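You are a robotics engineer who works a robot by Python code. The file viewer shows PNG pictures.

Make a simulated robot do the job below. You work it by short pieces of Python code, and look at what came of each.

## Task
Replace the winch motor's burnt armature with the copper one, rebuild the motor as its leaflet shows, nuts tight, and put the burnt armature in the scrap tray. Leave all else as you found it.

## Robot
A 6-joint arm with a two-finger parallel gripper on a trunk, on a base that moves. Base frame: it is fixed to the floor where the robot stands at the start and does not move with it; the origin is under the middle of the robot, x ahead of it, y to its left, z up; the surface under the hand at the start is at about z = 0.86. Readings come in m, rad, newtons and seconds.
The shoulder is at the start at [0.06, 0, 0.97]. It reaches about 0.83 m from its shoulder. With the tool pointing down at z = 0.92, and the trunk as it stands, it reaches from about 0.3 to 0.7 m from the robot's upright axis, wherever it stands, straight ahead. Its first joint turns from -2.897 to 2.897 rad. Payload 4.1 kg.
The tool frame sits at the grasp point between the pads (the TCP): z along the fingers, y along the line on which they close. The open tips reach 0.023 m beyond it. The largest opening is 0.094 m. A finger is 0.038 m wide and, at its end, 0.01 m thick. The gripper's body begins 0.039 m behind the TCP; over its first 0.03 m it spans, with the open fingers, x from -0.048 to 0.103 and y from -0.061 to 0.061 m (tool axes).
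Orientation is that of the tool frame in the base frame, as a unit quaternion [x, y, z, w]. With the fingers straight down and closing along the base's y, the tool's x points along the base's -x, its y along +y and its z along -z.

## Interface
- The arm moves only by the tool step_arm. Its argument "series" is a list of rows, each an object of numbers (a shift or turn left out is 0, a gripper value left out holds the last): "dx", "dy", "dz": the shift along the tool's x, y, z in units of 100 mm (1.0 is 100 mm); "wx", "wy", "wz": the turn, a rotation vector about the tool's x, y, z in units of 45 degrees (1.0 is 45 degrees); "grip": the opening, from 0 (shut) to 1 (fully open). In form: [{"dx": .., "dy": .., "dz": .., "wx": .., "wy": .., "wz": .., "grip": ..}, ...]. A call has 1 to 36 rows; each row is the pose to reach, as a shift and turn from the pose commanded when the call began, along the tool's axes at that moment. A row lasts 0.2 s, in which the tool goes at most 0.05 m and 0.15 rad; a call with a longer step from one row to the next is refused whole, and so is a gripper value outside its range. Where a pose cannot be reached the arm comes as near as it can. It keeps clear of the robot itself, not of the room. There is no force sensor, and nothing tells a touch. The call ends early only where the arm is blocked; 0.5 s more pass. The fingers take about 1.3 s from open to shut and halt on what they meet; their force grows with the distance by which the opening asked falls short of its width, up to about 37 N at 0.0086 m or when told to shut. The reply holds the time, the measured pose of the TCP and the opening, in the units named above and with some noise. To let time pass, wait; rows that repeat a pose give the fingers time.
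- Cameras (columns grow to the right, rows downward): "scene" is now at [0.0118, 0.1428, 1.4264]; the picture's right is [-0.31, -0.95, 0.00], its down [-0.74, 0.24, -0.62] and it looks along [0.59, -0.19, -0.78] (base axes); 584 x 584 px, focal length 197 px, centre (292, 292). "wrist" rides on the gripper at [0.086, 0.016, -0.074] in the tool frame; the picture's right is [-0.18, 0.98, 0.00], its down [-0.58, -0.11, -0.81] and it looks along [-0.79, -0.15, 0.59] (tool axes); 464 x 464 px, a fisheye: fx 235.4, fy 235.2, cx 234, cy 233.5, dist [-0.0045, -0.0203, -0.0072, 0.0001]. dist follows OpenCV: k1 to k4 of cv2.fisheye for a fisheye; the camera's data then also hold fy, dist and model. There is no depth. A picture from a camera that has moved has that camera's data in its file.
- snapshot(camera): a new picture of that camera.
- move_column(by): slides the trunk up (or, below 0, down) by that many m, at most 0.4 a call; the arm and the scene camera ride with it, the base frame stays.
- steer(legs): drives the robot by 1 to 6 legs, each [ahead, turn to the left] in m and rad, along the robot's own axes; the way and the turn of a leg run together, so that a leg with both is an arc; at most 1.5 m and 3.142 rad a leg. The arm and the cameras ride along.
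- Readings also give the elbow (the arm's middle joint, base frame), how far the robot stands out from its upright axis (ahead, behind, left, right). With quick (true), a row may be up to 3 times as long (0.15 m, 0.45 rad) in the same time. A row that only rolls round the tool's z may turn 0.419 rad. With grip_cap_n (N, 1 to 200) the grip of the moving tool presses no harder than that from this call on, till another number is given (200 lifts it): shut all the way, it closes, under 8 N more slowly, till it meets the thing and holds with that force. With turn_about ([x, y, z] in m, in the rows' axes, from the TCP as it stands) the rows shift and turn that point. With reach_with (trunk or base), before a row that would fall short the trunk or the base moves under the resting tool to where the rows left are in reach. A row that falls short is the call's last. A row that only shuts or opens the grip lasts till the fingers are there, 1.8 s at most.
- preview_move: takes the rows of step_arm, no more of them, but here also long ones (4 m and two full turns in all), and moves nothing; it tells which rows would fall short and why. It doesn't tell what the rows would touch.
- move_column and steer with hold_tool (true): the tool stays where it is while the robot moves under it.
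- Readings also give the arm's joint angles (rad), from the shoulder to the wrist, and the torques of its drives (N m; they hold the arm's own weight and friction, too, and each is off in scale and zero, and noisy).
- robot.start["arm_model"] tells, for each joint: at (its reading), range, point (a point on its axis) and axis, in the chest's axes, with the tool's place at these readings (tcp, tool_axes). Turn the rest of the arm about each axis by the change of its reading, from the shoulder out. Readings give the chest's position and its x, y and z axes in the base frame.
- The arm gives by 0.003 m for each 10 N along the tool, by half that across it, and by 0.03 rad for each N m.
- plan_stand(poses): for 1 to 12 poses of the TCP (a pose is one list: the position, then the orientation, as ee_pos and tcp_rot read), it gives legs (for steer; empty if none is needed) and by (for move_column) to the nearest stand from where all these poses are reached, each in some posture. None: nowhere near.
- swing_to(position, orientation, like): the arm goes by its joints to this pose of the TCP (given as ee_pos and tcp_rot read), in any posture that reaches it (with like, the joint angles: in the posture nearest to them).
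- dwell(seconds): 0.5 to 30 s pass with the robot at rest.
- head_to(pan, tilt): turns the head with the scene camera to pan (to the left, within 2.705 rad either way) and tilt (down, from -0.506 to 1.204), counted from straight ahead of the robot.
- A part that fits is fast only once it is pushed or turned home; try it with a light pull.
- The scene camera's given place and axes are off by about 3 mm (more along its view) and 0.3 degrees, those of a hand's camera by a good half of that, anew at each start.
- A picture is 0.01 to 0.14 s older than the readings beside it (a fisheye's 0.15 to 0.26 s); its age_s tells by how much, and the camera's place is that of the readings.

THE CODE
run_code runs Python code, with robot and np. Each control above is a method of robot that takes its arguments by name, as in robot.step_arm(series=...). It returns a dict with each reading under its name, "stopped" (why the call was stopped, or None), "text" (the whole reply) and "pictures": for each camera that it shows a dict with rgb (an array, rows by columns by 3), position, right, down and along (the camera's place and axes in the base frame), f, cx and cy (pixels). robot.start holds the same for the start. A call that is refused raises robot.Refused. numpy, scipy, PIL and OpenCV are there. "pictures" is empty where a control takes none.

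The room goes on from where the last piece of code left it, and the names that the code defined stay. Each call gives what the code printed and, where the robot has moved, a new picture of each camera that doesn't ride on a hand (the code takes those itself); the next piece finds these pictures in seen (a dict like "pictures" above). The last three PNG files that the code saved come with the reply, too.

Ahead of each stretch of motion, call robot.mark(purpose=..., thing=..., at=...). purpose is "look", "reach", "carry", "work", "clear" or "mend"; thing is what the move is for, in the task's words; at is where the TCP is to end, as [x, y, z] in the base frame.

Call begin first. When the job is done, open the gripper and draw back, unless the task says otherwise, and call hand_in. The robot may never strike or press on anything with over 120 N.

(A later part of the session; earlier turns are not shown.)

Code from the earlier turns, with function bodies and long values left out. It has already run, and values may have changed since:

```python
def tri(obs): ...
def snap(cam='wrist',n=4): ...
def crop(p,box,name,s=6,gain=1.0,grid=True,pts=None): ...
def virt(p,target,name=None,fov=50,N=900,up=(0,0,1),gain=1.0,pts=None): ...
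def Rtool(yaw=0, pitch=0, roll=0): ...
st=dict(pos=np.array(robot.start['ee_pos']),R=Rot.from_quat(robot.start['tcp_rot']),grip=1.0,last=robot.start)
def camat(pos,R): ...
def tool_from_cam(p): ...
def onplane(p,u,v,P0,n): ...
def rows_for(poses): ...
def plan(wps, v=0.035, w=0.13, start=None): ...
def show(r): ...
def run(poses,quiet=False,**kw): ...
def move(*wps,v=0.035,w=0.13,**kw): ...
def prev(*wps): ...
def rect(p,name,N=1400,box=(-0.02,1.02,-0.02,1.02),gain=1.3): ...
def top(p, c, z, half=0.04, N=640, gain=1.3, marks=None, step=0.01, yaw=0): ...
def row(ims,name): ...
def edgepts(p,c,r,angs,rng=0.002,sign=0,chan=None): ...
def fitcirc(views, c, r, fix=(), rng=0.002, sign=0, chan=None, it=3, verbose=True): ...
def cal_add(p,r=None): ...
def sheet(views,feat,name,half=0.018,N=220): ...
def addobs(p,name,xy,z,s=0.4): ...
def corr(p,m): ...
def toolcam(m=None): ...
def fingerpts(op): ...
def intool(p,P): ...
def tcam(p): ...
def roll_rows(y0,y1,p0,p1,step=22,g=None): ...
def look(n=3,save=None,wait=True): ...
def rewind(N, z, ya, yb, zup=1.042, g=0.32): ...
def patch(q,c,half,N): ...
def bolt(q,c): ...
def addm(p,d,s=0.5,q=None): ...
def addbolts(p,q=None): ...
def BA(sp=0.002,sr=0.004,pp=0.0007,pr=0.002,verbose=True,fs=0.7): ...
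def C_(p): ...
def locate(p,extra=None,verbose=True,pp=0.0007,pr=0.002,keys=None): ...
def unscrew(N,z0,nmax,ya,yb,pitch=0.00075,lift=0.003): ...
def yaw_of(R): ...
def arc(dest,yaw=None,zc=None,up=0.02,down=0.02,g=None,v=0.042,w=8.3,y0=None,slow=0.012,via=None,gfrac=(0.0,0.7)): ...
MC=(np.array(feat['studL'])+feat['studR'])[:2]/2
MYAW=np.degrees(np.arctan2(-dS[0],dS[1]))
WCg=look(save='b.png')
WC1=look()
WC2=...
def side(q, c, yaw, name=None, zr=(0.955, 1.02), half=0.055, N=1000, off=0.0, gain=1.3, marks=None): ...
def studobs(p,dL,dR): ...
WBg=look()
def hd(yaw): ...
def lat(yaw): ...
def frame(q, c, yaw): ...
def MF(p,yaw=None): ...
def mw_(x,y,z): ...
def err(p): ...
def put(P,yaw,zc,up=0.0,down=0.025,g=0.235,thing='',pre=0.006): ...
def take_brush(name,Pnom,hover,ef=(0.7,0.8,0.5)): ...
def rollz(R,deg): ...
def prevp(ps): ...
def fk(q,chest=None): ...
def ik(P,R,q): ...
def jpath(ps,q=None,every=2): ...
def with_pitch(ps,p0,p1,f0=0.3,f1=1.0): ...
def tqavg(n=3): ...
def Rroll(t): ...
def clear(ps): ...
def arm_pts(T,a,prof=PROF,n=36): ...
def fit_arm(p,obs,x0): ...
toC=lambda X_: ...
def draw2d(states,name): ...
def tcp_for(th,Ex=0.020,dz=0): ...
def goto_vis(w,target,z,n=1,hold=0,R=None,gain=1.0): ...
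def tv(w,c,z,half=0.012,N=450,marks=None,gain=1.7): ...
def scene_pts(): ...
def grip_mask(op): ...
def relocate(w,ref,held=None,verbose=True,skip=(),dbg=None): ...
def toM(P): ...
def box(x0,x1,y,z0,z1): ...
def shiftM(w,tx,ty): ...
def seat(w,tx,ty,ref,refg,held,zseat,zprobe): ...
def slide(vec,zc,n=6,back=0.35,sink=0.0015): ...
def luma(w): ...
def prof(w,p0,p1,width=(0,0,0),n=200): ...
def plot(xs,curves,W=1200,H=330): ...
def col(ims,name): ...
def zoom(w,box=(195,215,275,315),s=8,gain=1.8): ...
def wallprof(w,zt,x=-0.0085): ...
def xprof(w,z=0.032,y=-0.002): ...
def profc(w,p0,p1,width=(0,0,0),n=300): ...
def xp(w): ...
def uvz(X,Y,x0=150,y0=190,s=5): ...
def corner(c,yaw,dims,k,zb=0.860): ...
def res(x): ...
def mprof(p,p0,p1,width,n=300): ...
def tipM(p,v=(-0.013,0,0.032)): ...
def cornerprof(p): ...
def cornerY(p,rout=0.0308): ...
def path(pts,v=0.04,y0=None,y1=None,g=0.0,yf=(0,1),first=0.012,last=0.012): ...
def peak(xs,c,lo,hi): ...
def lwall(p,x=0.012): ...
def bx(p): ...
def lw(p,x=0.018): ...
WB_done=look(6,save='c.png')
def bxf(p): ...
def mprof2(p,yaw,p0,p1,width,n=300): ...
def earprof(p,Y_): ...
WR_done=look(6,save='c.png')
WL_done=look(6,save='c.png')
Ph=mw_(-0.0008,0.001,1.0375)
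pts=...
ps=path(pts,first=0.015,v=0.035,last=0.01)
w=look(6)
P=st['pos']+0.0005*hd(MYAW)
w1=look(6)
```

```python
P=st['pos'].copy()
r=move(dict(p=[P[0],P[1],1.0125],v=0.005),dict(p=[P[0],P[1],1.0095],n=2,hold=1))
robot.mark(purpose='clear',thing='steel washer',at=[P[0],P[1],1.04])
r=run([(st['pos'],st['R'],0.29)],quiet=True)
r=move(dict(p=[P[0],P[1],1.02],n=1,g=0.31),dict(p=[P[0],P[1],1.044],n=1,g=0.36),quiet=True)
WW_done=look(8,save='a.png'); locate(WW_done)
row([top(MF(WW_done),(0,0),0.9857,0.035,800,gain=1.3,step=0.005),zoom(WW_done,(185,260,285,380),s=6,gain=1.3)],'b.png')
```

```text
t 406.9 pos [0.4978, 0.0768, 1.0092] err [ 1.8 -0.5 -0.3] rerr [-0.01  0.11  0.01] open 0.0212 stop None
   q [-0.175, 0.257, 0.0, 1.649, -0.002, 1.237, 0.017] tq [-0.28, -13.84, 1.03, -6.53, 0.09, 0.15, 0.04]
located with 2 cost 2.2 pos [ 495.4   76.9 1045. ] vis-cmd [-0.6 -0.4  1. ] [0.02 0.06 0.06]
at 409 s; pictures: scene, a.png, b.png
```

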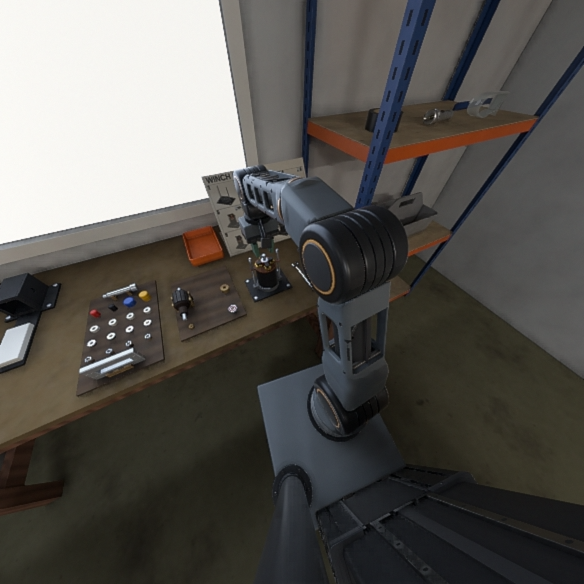

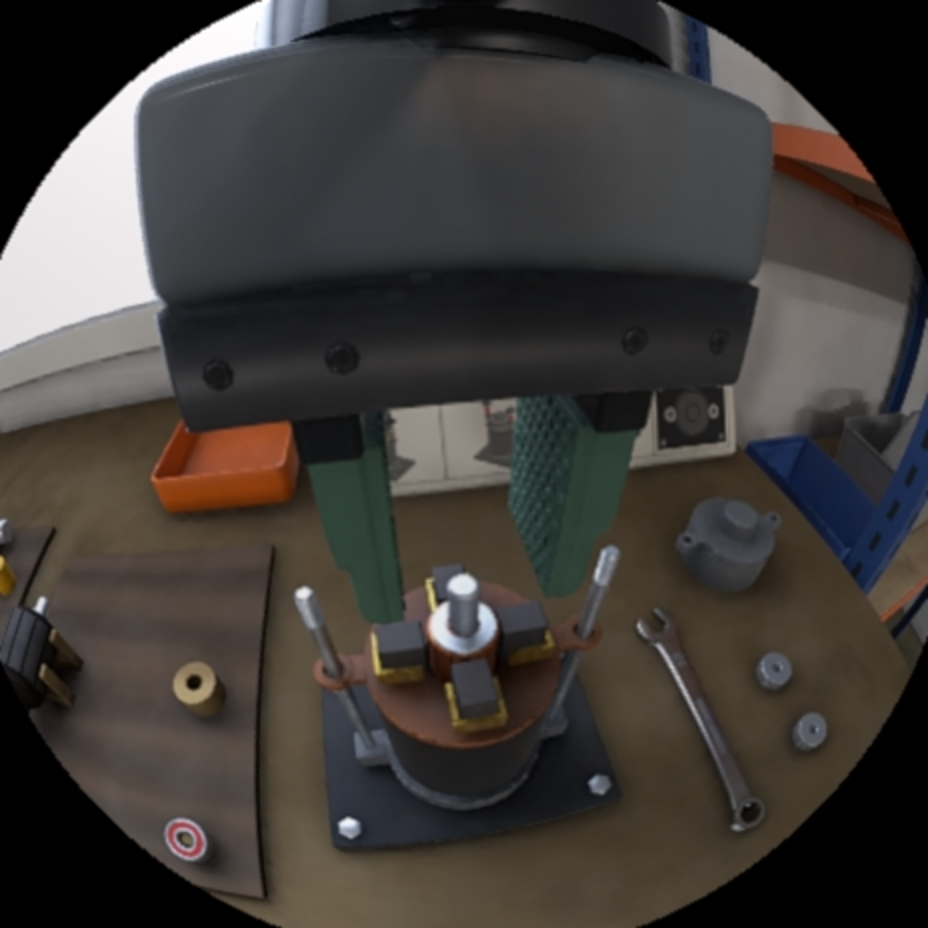

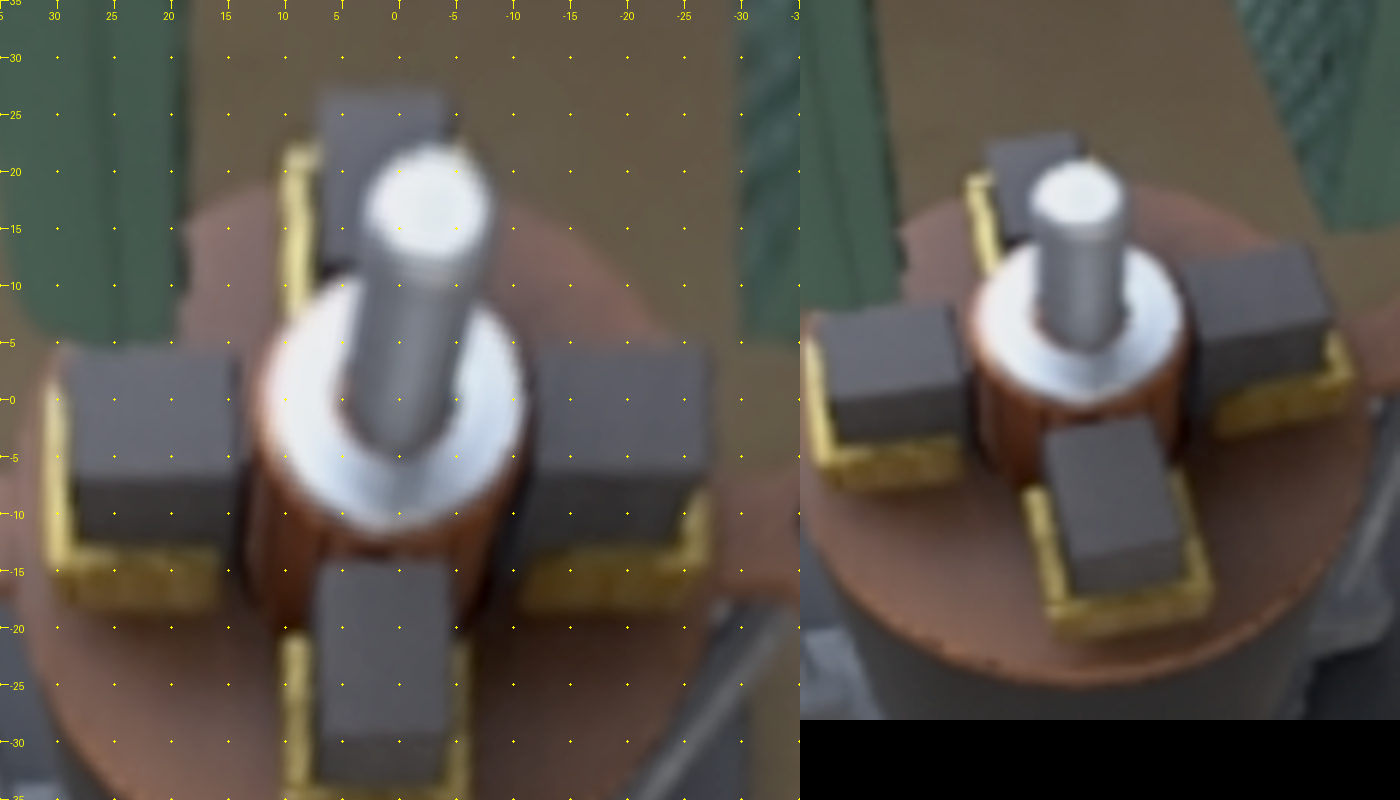

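```python
Pb=np.array([0.4135,0.2158,0.9022])
robot.mark(purpose='reach',thing='bearing',at=Pb.tolist())
pts=np.array([st['pos'],[0.475,0.105,1.046],[0.445,0.16,1.035],[0.422,0.20,0.995],Pb+[0.001,-0.002,0.05],Pb+[0,0,0.018]])
ps=path(pts,g=0.36,first=0.02); print(len(ps)); r=run(ps,grip_cap_n=200)
w=look(8,save='a.png'); print(w['rd']['ee_pos'])
row([tv(w,(0,0),w['rd']['ee_pos'][2]-0.885,0.02,700,gain=1.3),tv(WBg,(0,0),0.0158,0.02,700,gain=1.3)],'b.png')
print(WBg['open'])
```

```text
9
t 411.1 pos [0.4141, 0.2147, 0.9189] err [ 0.6 -1.1 -1.3] rerr [-0.01  0.11  0.01] open 0.0343 stop None
   q [-0.546, 0.272, 0.0, 1.911, -0.002, 0.96, 0.391] tq [-0.21, -13.38, 0.97, -5.9, 0.07, 0.02, 0.06]
[0.414, 0.2147, 0.9189]
0.0249
at 412 s; pictures: scene, a.png, b.png
```

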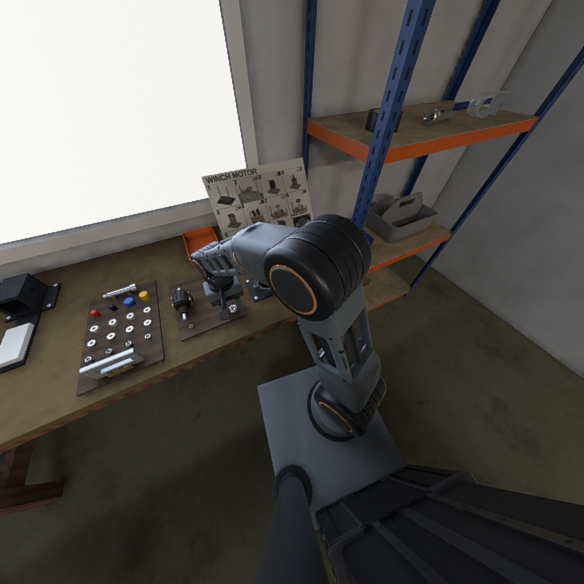

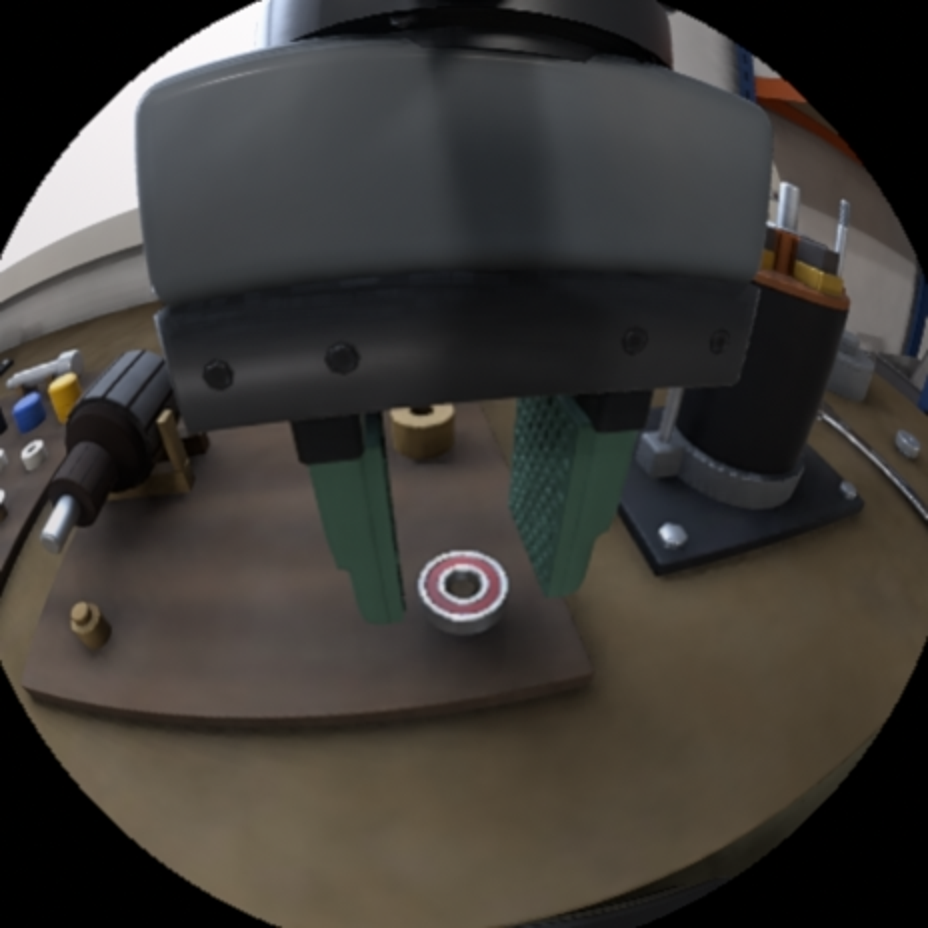

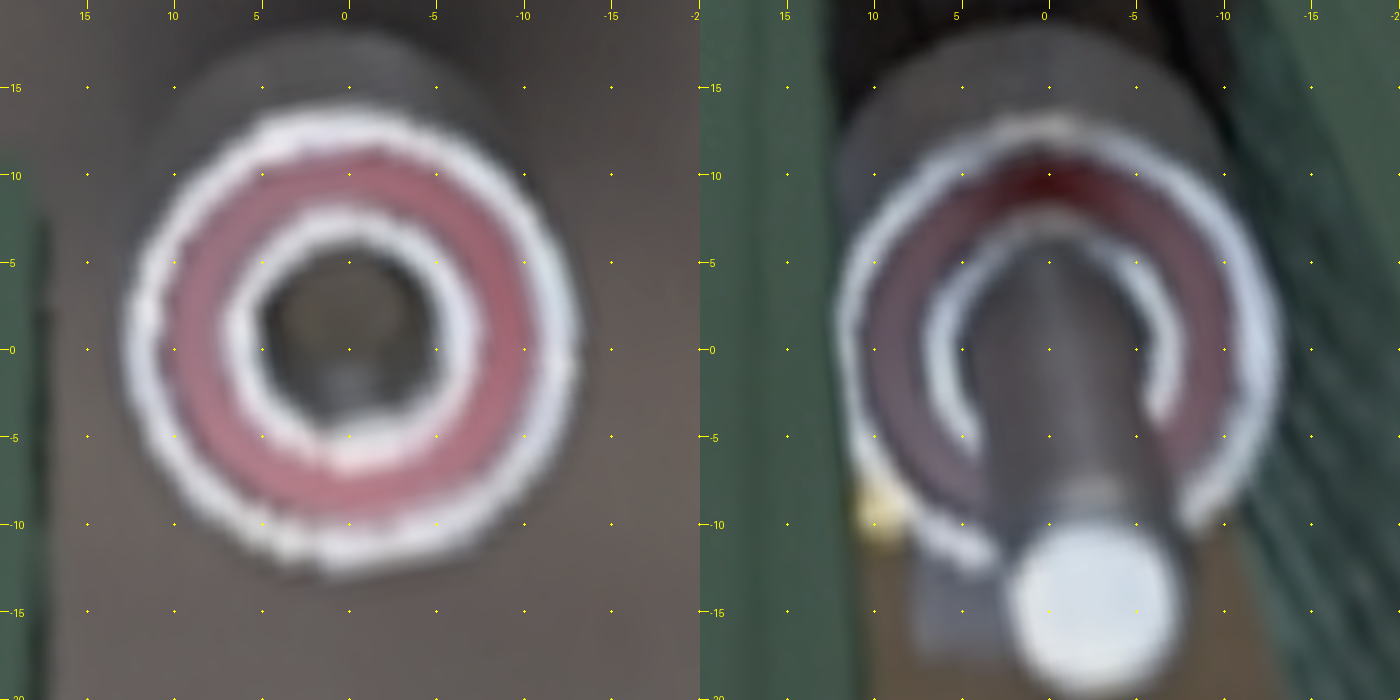

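```python
P=st['pos'].copy()-0.0003*hd(MYAW)
r=move(dict(p=[P[0],P[1],0.903],n=2,g=0.33,hold=1),quiet=True)
r=run([(st['pos'],st['R'],0.0)])
WBg2=look(6)
robot.mark(purpose='carry',thing='bearing',at=[MC[0],MC[1],1.011])
Ph=mw_(-0.0012,0.0013,1.0415)
pts=np.array([st['pos'],st['pos']+[0,0,0.025],[0.418,0.205,0.99],[0.44,0.17,1.04],[0.468,0.125,1.055],mw_(-0.003,0.012,1.053),Ph])
ps=path(pts,first=0.006,v=0.038,last=0.01); print(len(ps)); r=run(ps)
w=look(8,save='a.png'); locate(w)
zb=WBg2['rd']['ee_pos'][2]-0.885; print(zb)
row([tv(WBg2,(0.002,0),zb,0.02,600,gain=1.3),tv(w,(0.002,0),zb,0.02,600,gain=1.3),tv(w,(0.002,0),w['vis'][0][2]-0.9857,0.02,600,gain=1.3)],'b.png')
relocate(w,WW_done,box(-0.015,0.015,0.014,0.016,0.027))
```

```text
t 413.2 pos [0.4139, 0.2148, 0.9026] err [ 0.7 -1.  -0.4] rerr [-0.01  0.11  0.01] open 0.0246 stop None
   q [-0.546, 0.298, 0.0, 1.934, -0.002, 0.913, 0.389] tq [-0.02, -13.87, 0.92, -5.83, 0.07, 0.14, 0.02]
12
t 416.4 pos [0.4979, 0.0762, 1.0433] err [ 2.  -0.9  1.8] rerr [-0.01  0.11  0.01] open 0.0246 stop None
   q [-0.171, 0.239, 0.0, 1.574, -0.002, 1.332, 0.016] tq [-0.01, -14.47, 0.96, -6.98, 0.06, 0.07, 0.04]
located with 2 cost 1.4 pos [ 497.2   75.9 1042.9] vis-cmd [ 1.3 -1.2  1.4] [-0.12 -0.02 -0.  ]
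0.01759999999999995
matched 26 med res 0.48 pos(motor) [   0.02   -0.34 1042.55] vis-cmd [ 1.5 -1.4  1.1] [-0.05  0.02  0.01]
   plate features [('earL', [0.4, 0.3]), ('earR', [0.2, -0.5]), ('h1130', [-0.1, -0.0]), ('h1115', [0.2, 0.3]), ('h2130', [-0.1, -0.0]), ('h2115', [-0.1, 0.3]), ('h2-130', [0.0, 0.0]), ('h2-115', [0.1, 0.0]), ('h3-130', [-0.1, -0.1])]
at 417 s; pictures: scene, a.png, b.png
```

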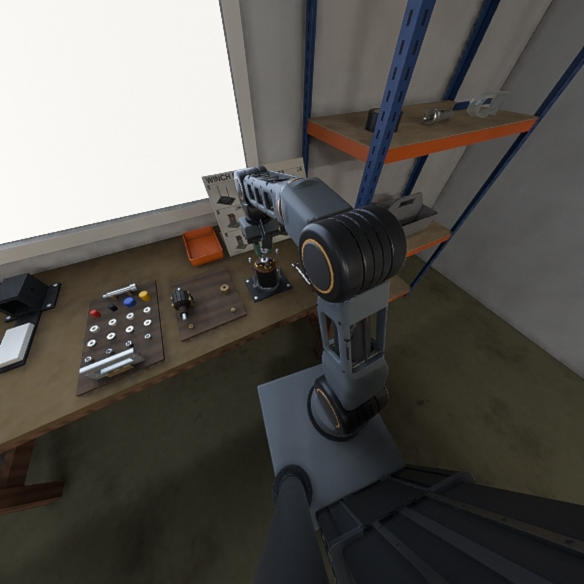

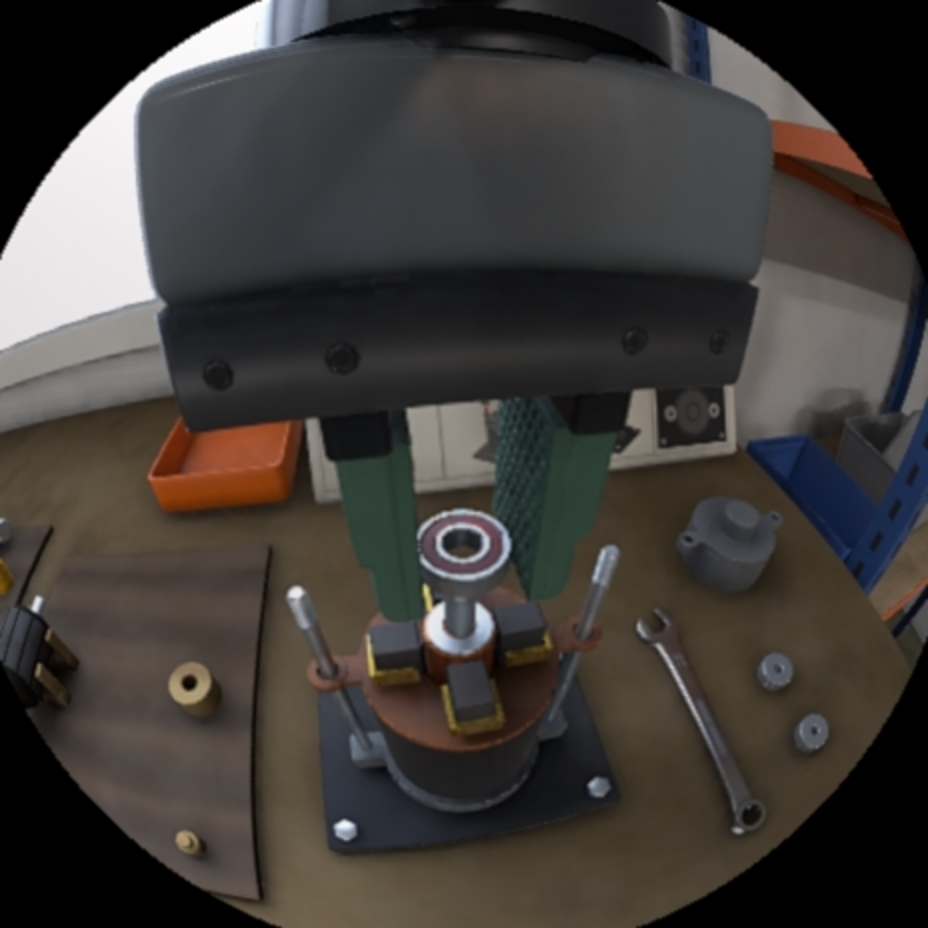

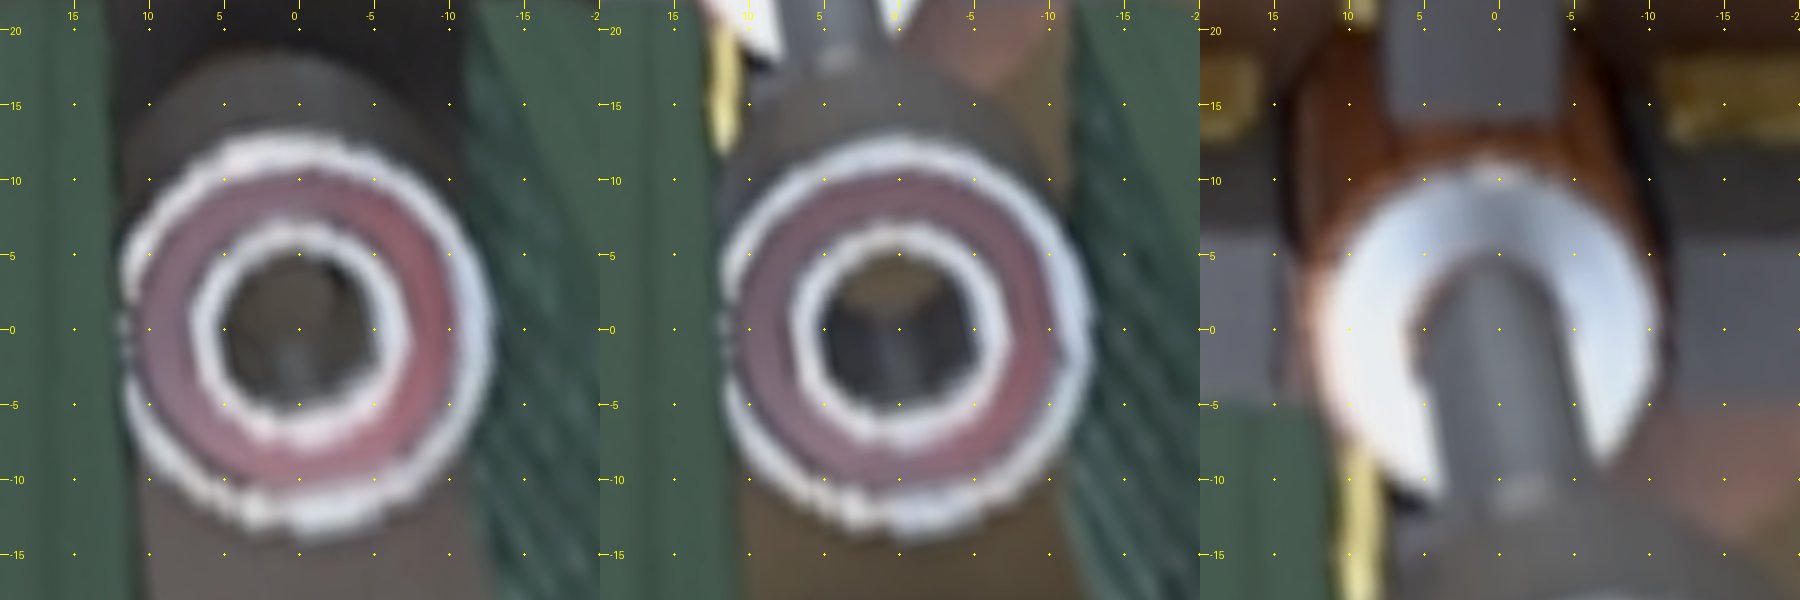

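```python
P=st['pos']-0.0003*hd(MYAW)+0.0009*lat(MYAW)
r=move(dict(p=[P[0],P[1],1.034],n=2,hold=1),quiet=True)
w=look(6); locate(w); relocate(w,WW_done,box(-0.015,0.015,0.014,0.016,0.027))
row([tv(w,(0.002,0),zb,0.02,600,gain=1.3),tv(w,(0.002,0),w['vis'][0][2]-0.9857,0.02,600,gain=1.3),top(MF(WW_done),(0,0),1.007,0.010,600,gain=1.0,step=0.002)],'b.png')
```

```text
located with 2 cost 2.9 pos [ 497.    77.2 1033.7] vis-cmd [ 1.6 -0.7 -0.3] [-0.02  0.08  0.07]
matched 26 med res 0.63 pos(motor) [  -0.11    1.2  1034.22] vis-cmd [ 1.5 -0.8  0.2] [-0.01  0.2   0.04]
   plate features [('earL', [0.2, 0.2]), ('earR', [0.2, -0.8]), ('h1130', [-0.1, -0.0]), ('h1115', [0.2, 1.7]), ('h2130', [-0.1, 0.4]), ('h2115', [0.0, -0.3]), ('h2-130', [0.1, 0.1]), ('h2-115', [-0.1, -0.0]), ('h3-130', [-0.0, -0.2]), ('h3-115', [-0.8, -0.3])]
at 418 s; pictures: scene, b.png
```

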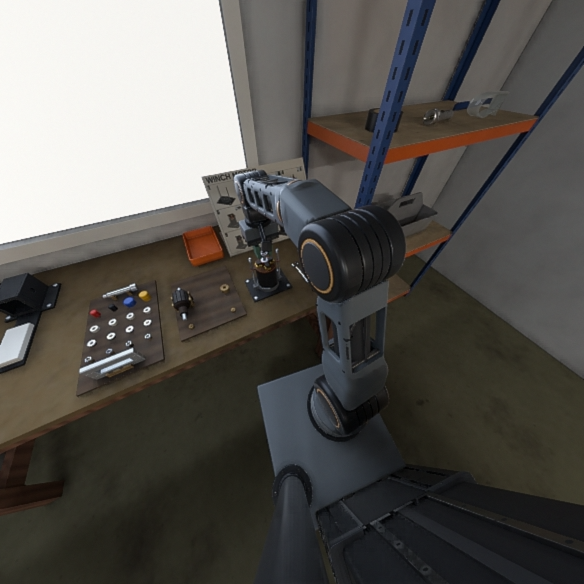

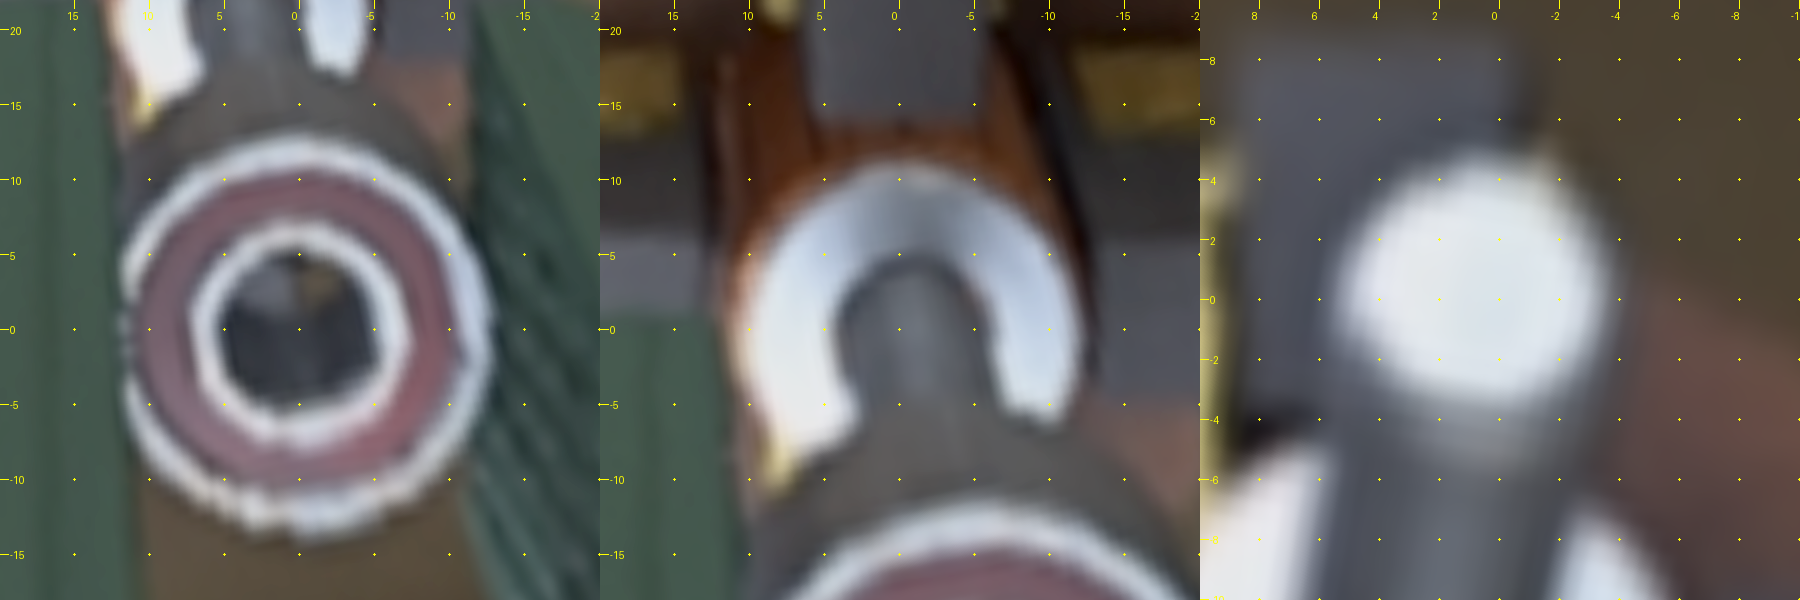

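```python
P=st['pos']-0.0003*lat(MYAW)
r=move(dict(p=[P[0],P[1],1.028],v=0.0015),quiet=True)
w=look(4); locate(w); show(st['last'])
ok=w['vis'][0][2]<1.0298; print(ok)
if ok:
    robot.mark(purpose='work',thing='bearing',at=[P[0],P[1],1.0105])
    r=move(dict(p=[P[0],P[1],1.014],v=0.005),dict(p=[P[0],P[1],1.0085],v=0.002,hold=1),quiet=True)
    w=look(6); locate(w); show(st['last'])
row([tv(w,(0.002,0),zb,0.02,600,gain=1.3),zoom(w,(185,235,285,335),s=6,gain=1.3),zoom(WBg,(185,235,285,335),s=6,gain=1.3)],'b.png')
```

```text
located with 2 cost 2.3 pos [ 497.    76.7 1028.1] vis-cmd [ 1.5 -1.   0.1] [-0.03  0.13  0.04]
t 420.1 pos [0.4975, 0.0768, 1.0292] err [ 2.  -0.9  1.2] rerr [-0.01  0.11  0.01] open 0.0246 stop None
   q [-0.175, 0.243, 0.0, 1.609, -0.002, 1.292, 0.019] tq [-0.08, -14.34, 0.97, -6.99, 0.04, 0.1, 0.02]
True
located with 2 cost 1.9 pos [ 495.5   77.3 1011.9] vis-cmd [ 0.  -0.4  3.4] [-0.13 -0.13  0.12]
t 422.1 pos [0.4952, 0.0765, 1.0116] err [-0.3 -1.2  3.1] rerr [-0.11 -0.12  0.01] open 0.0246 stop None
   q [-0.176, 0.25, 0.0, 1.651, -0.005, 1.239, 0.021] tq [-0.34, -10.62, 1.01, -4.16, 0.23, 0.29, 0.0]
at 422 s; pictures: scene, b.png
```

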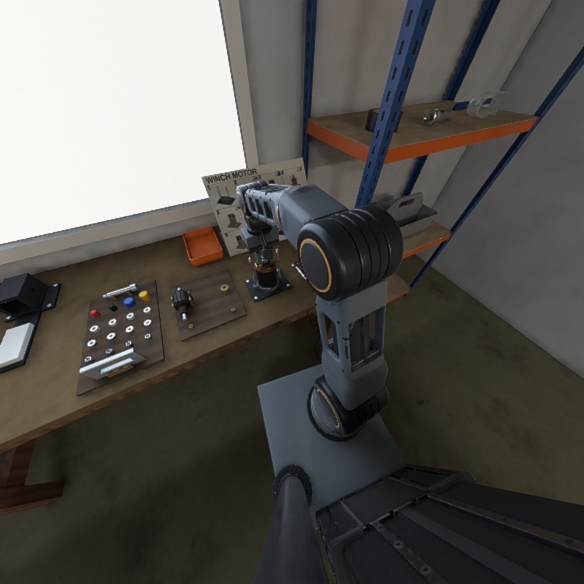

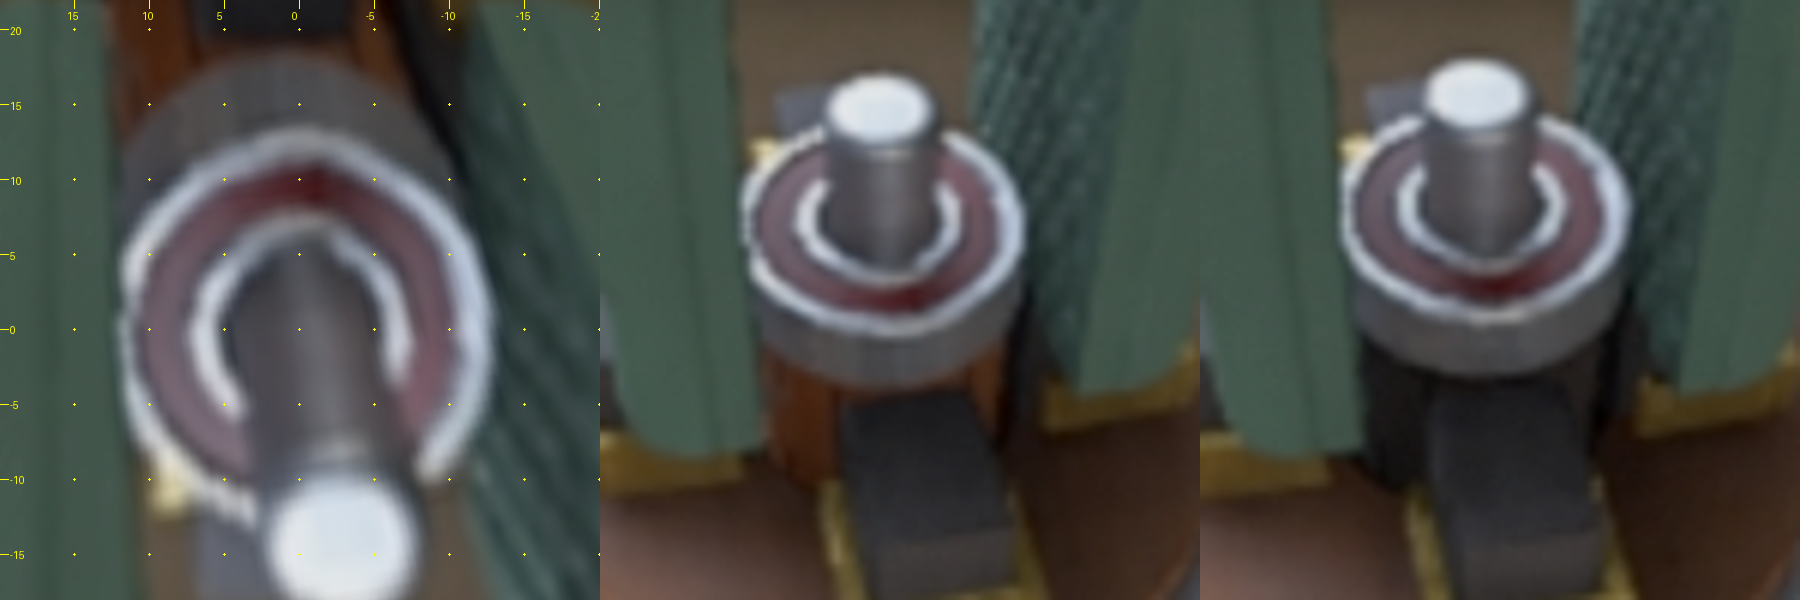

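```python
P=st['pos'].copy()
robot.mark(purpose='clear',thing='bearing',at=[P[0],P[1],1.045])
r=run([(P+[0,0,0.003],st['R'],0.34)],quiet=True)
r=move(dict(p=[P[0],P[1],1.022],n=1,g=0.35),dict(p=[P[0],P[1],1.048],n=1,g=0.38),quiet=True)
WBe_done=look(8); locate(WBe_done); relocate(WBe_done,WW_done)
Pc_=np.array([0.625,-0.135,0.917])
robot.mark(purpose='reach',thing='end cap',at=Pc_.tolist())
pts=np.array([st['pos'],[0.515,0.045,1.053],[0.55,-0.015,1.048],[0.595,-0.09,1.02],[0.62,-0.127,0.98],Pc_+[0,0,0.028]])
ps=path(pts,g=0.44,first=0.02); print(len(ps)); r=run(ps)
w=look(8,save='a.png'); print(w['rd']['ee_pos'])
for n,p in (('WCg',WCg),('WC1',WC1),('WC2',WC2)): print(n,np.round(toM(p['cmd'][0])*1000,2),np.round(toM(p['vis'][0])*1000,2) if 'vis' in p else None,p['open'],p['rd']['ee_pos'] if 'rd' in p else '')
row([zoom(p,(150,220,320,390),s=4,gain=1.4) for p in (WBe_done,WCg,WC1)],'c.png')
row([tv(w,(0,0),w['rd']['ee_pos'][2]-0.9095,0.06,800,gain=1.5),tv(WCg,(0,0),0.0075,0.06,800,gain=1.5)],'b.png')
```

```text
located with 2 cost 2.0 pos [ 495.5   77.  1049.2] vis-cmd [ 0.  -0.7  1.2] [-0.03 -0.15  0.02]
matched 28 med res 0.52 pos(motor) [  -1.71    1.45 1048.77] vis-cmd [-0.1 -0.5  0.8] [-0.04 -0.26  0.07]
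   plate features [('earL', [-0.1, -0.2]), ('earR', [0.3, -0.7]), ('h0-130', [0.2, 1.0]), ('h1130', [-0.0, 0.1]), ('h1115', [-0.2, -0.1]), ('h2130', [0.0, 0.4]), ('h2115', [-0.2, 0.3]), ('h2-130', [0.1, -0.2]), ('h2-115', [0.1, 0.1]), ('h3-130', [0.0, -0.1])]
10
t 426.9 pos [0.6251, -0.1351, 0.9452] err [ 0.1 -0.1  0.2] rerr [-0.01  0.11  0.12] open 0.0418 stop None
   q [0.234, 0.784, 0.0, 1.025, 0.0, 1.335, -0.391] tq [-0.18, -21.34, 0.88, -6.75, 0.05, 0.1, 0.05]
[0.6252, -0.135, 0.9455]
WCg [  -0.74    0.42 1026.  ] [  -0.39    0.04 1026.55] 0.0297 [0.4974, 0.0759, 1.0256]
WC1 [  -0.74    0.42 1044.  ] [   0.44    0.42 1044.19] 0.0297 [0.4983, 0.0761, 1.043]
WC2 [  -0.74    0.42 1088.  ] [   0.13    0.6  1086.45] 0.0297 [0.4975, 0.076, 1.0878]
at 427 s; pictures: scene, a.png, b.png
```

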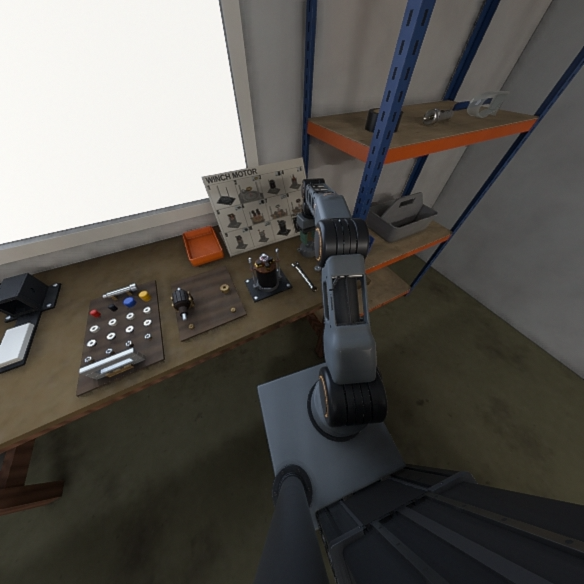

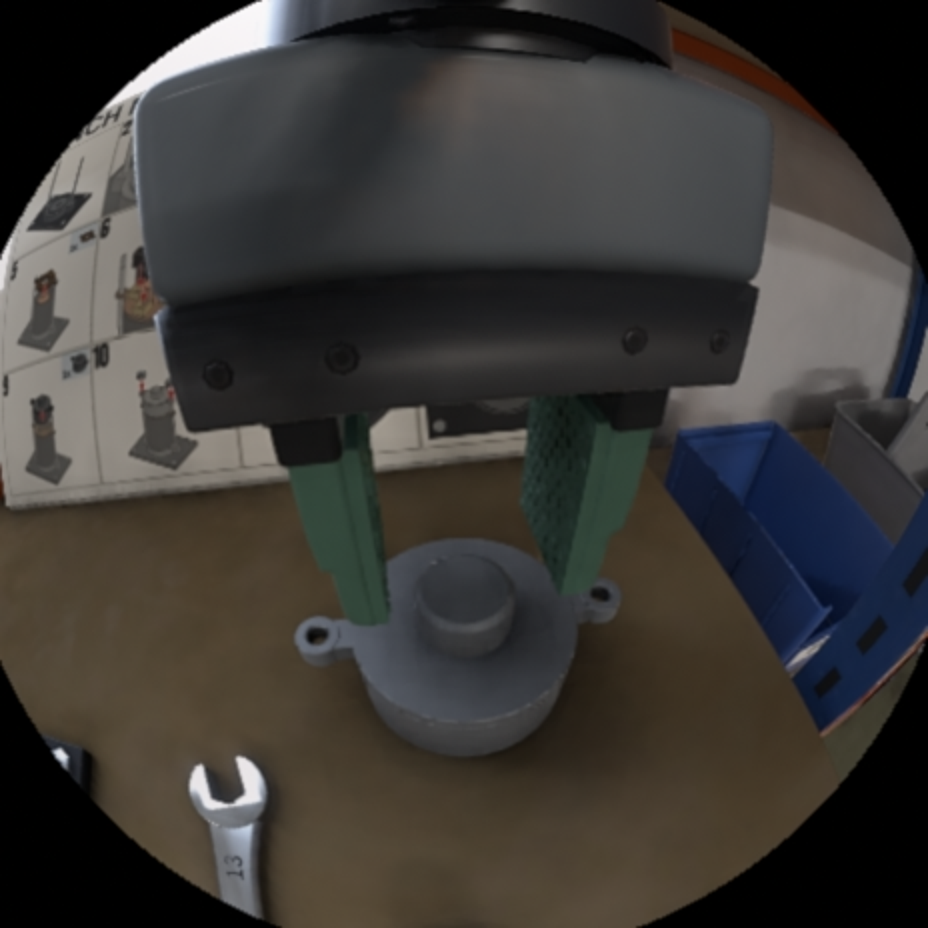

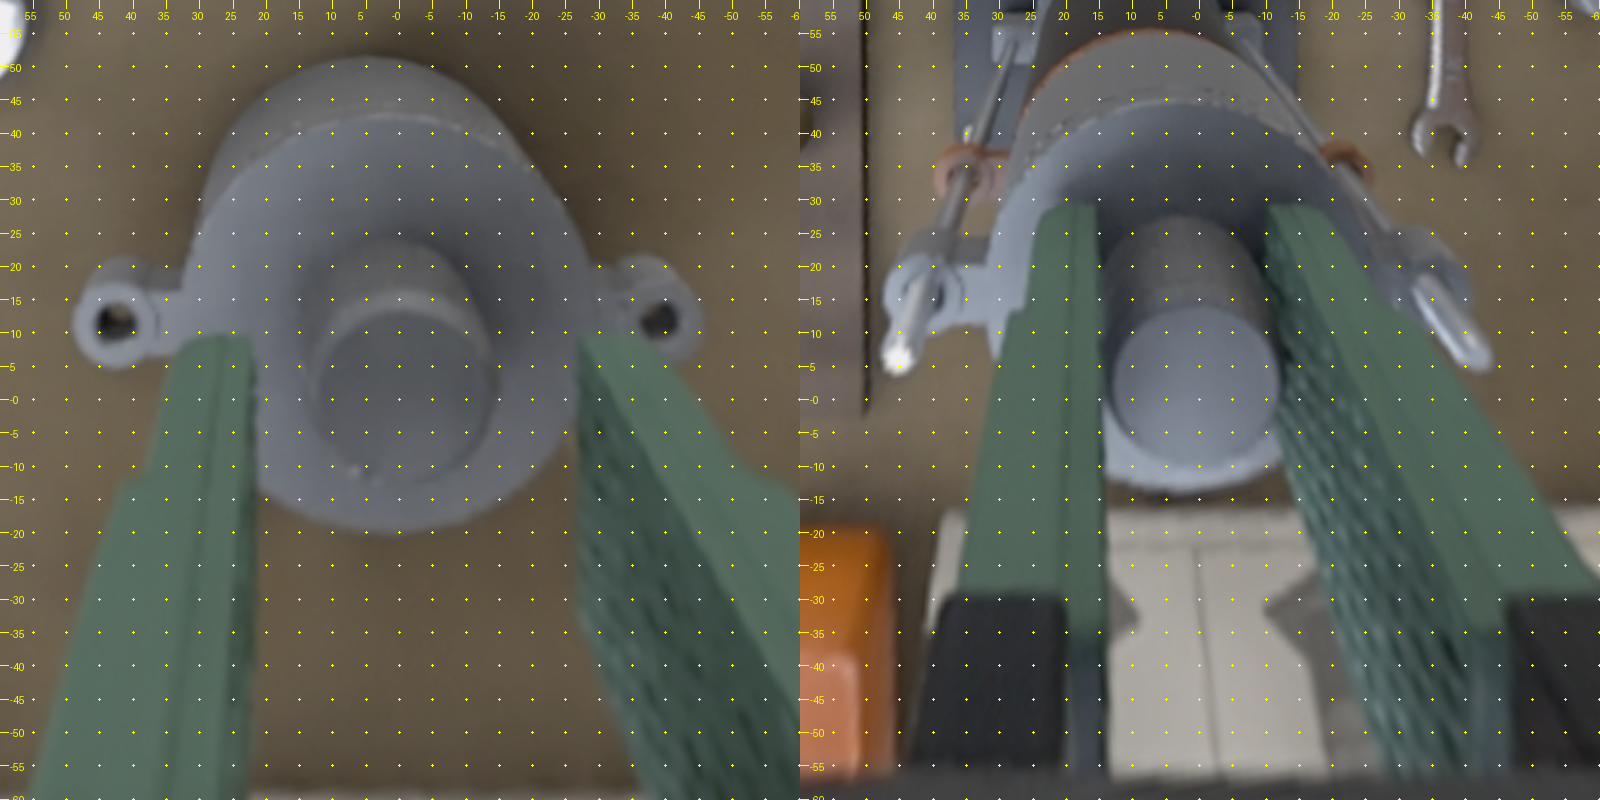

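```python
P=st['pos'].copy()-0.0006*hd(MYAW)-0.0006*lat(MYAW)
r=move(dict(p=[P[0],P[1],0.925],n=2,g=0.42),dict(p=[P[0],P[1],0.917],n=2,hold=1),quiet=True)
r=run([(st['pos'],st['R'],0.0)])
WCg2=look(6)
robot.mark(purpose='carry',thing='end cap',at=[MC[0],MC[1],1.026])
Ph=mw_(-0.0010,0.0010,1.074)
pts=np.array([st['pos'],st['pos']+[0,0,0.03],[0.612,-0.115,1.02],[0.58,-0.065,1.07],[0.535,0.01,1.088],mw_(0.004,-0.012,1.086),Ph])
ps=path(pts,first=0.008,v=0.038,last=0.01); print(len(ps)); r=run(ps)
w=look(8,save='a.png'); locate(w)
row([tv(p,(0,0),0.0246,0.06,600,gain=1.5) for p in (WCg2,w,WC2)],'b.png')
row([zoom(p,(110,220,360,400),s=4,gain=1.4) for p in (w,WC2)],'c.png')
```

```text
t 429.2 pos [0.6252, -0.1359, 0.9167] err [ 0.7 -0.2 -0.3] rerr [0.   0.   0.12] open 0.0295 stop None
   q [0.236, 0.803, 0.0, 1.073, -0.002, 1.269, -0.393] tq [0.14, -21.27, 0.98, -6.88, 0.09, 0.11, 0.0]
14
t 433.0 pos [0.4966, 0.0753, 1.0748] err [ 0.5 -1.5  0.8] rerr [0.   0.   0.12] open 0.0295 stop None
   q [-0.171, 0.225, 0.0, 1.499, 0.0, 1.421, 0.014] tq [0.04, -13.99, 0.9, -7.66, 0.1, 0.19, 0.02]
located with 2 cost 4.0 pos [ 496.    75.4 1075.3] vis-cmd [-0.1 -1.5  1.3] [0.18 0.13 0.11]
at 433 s; pictures: scene, a.png, b.png, c.png
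```

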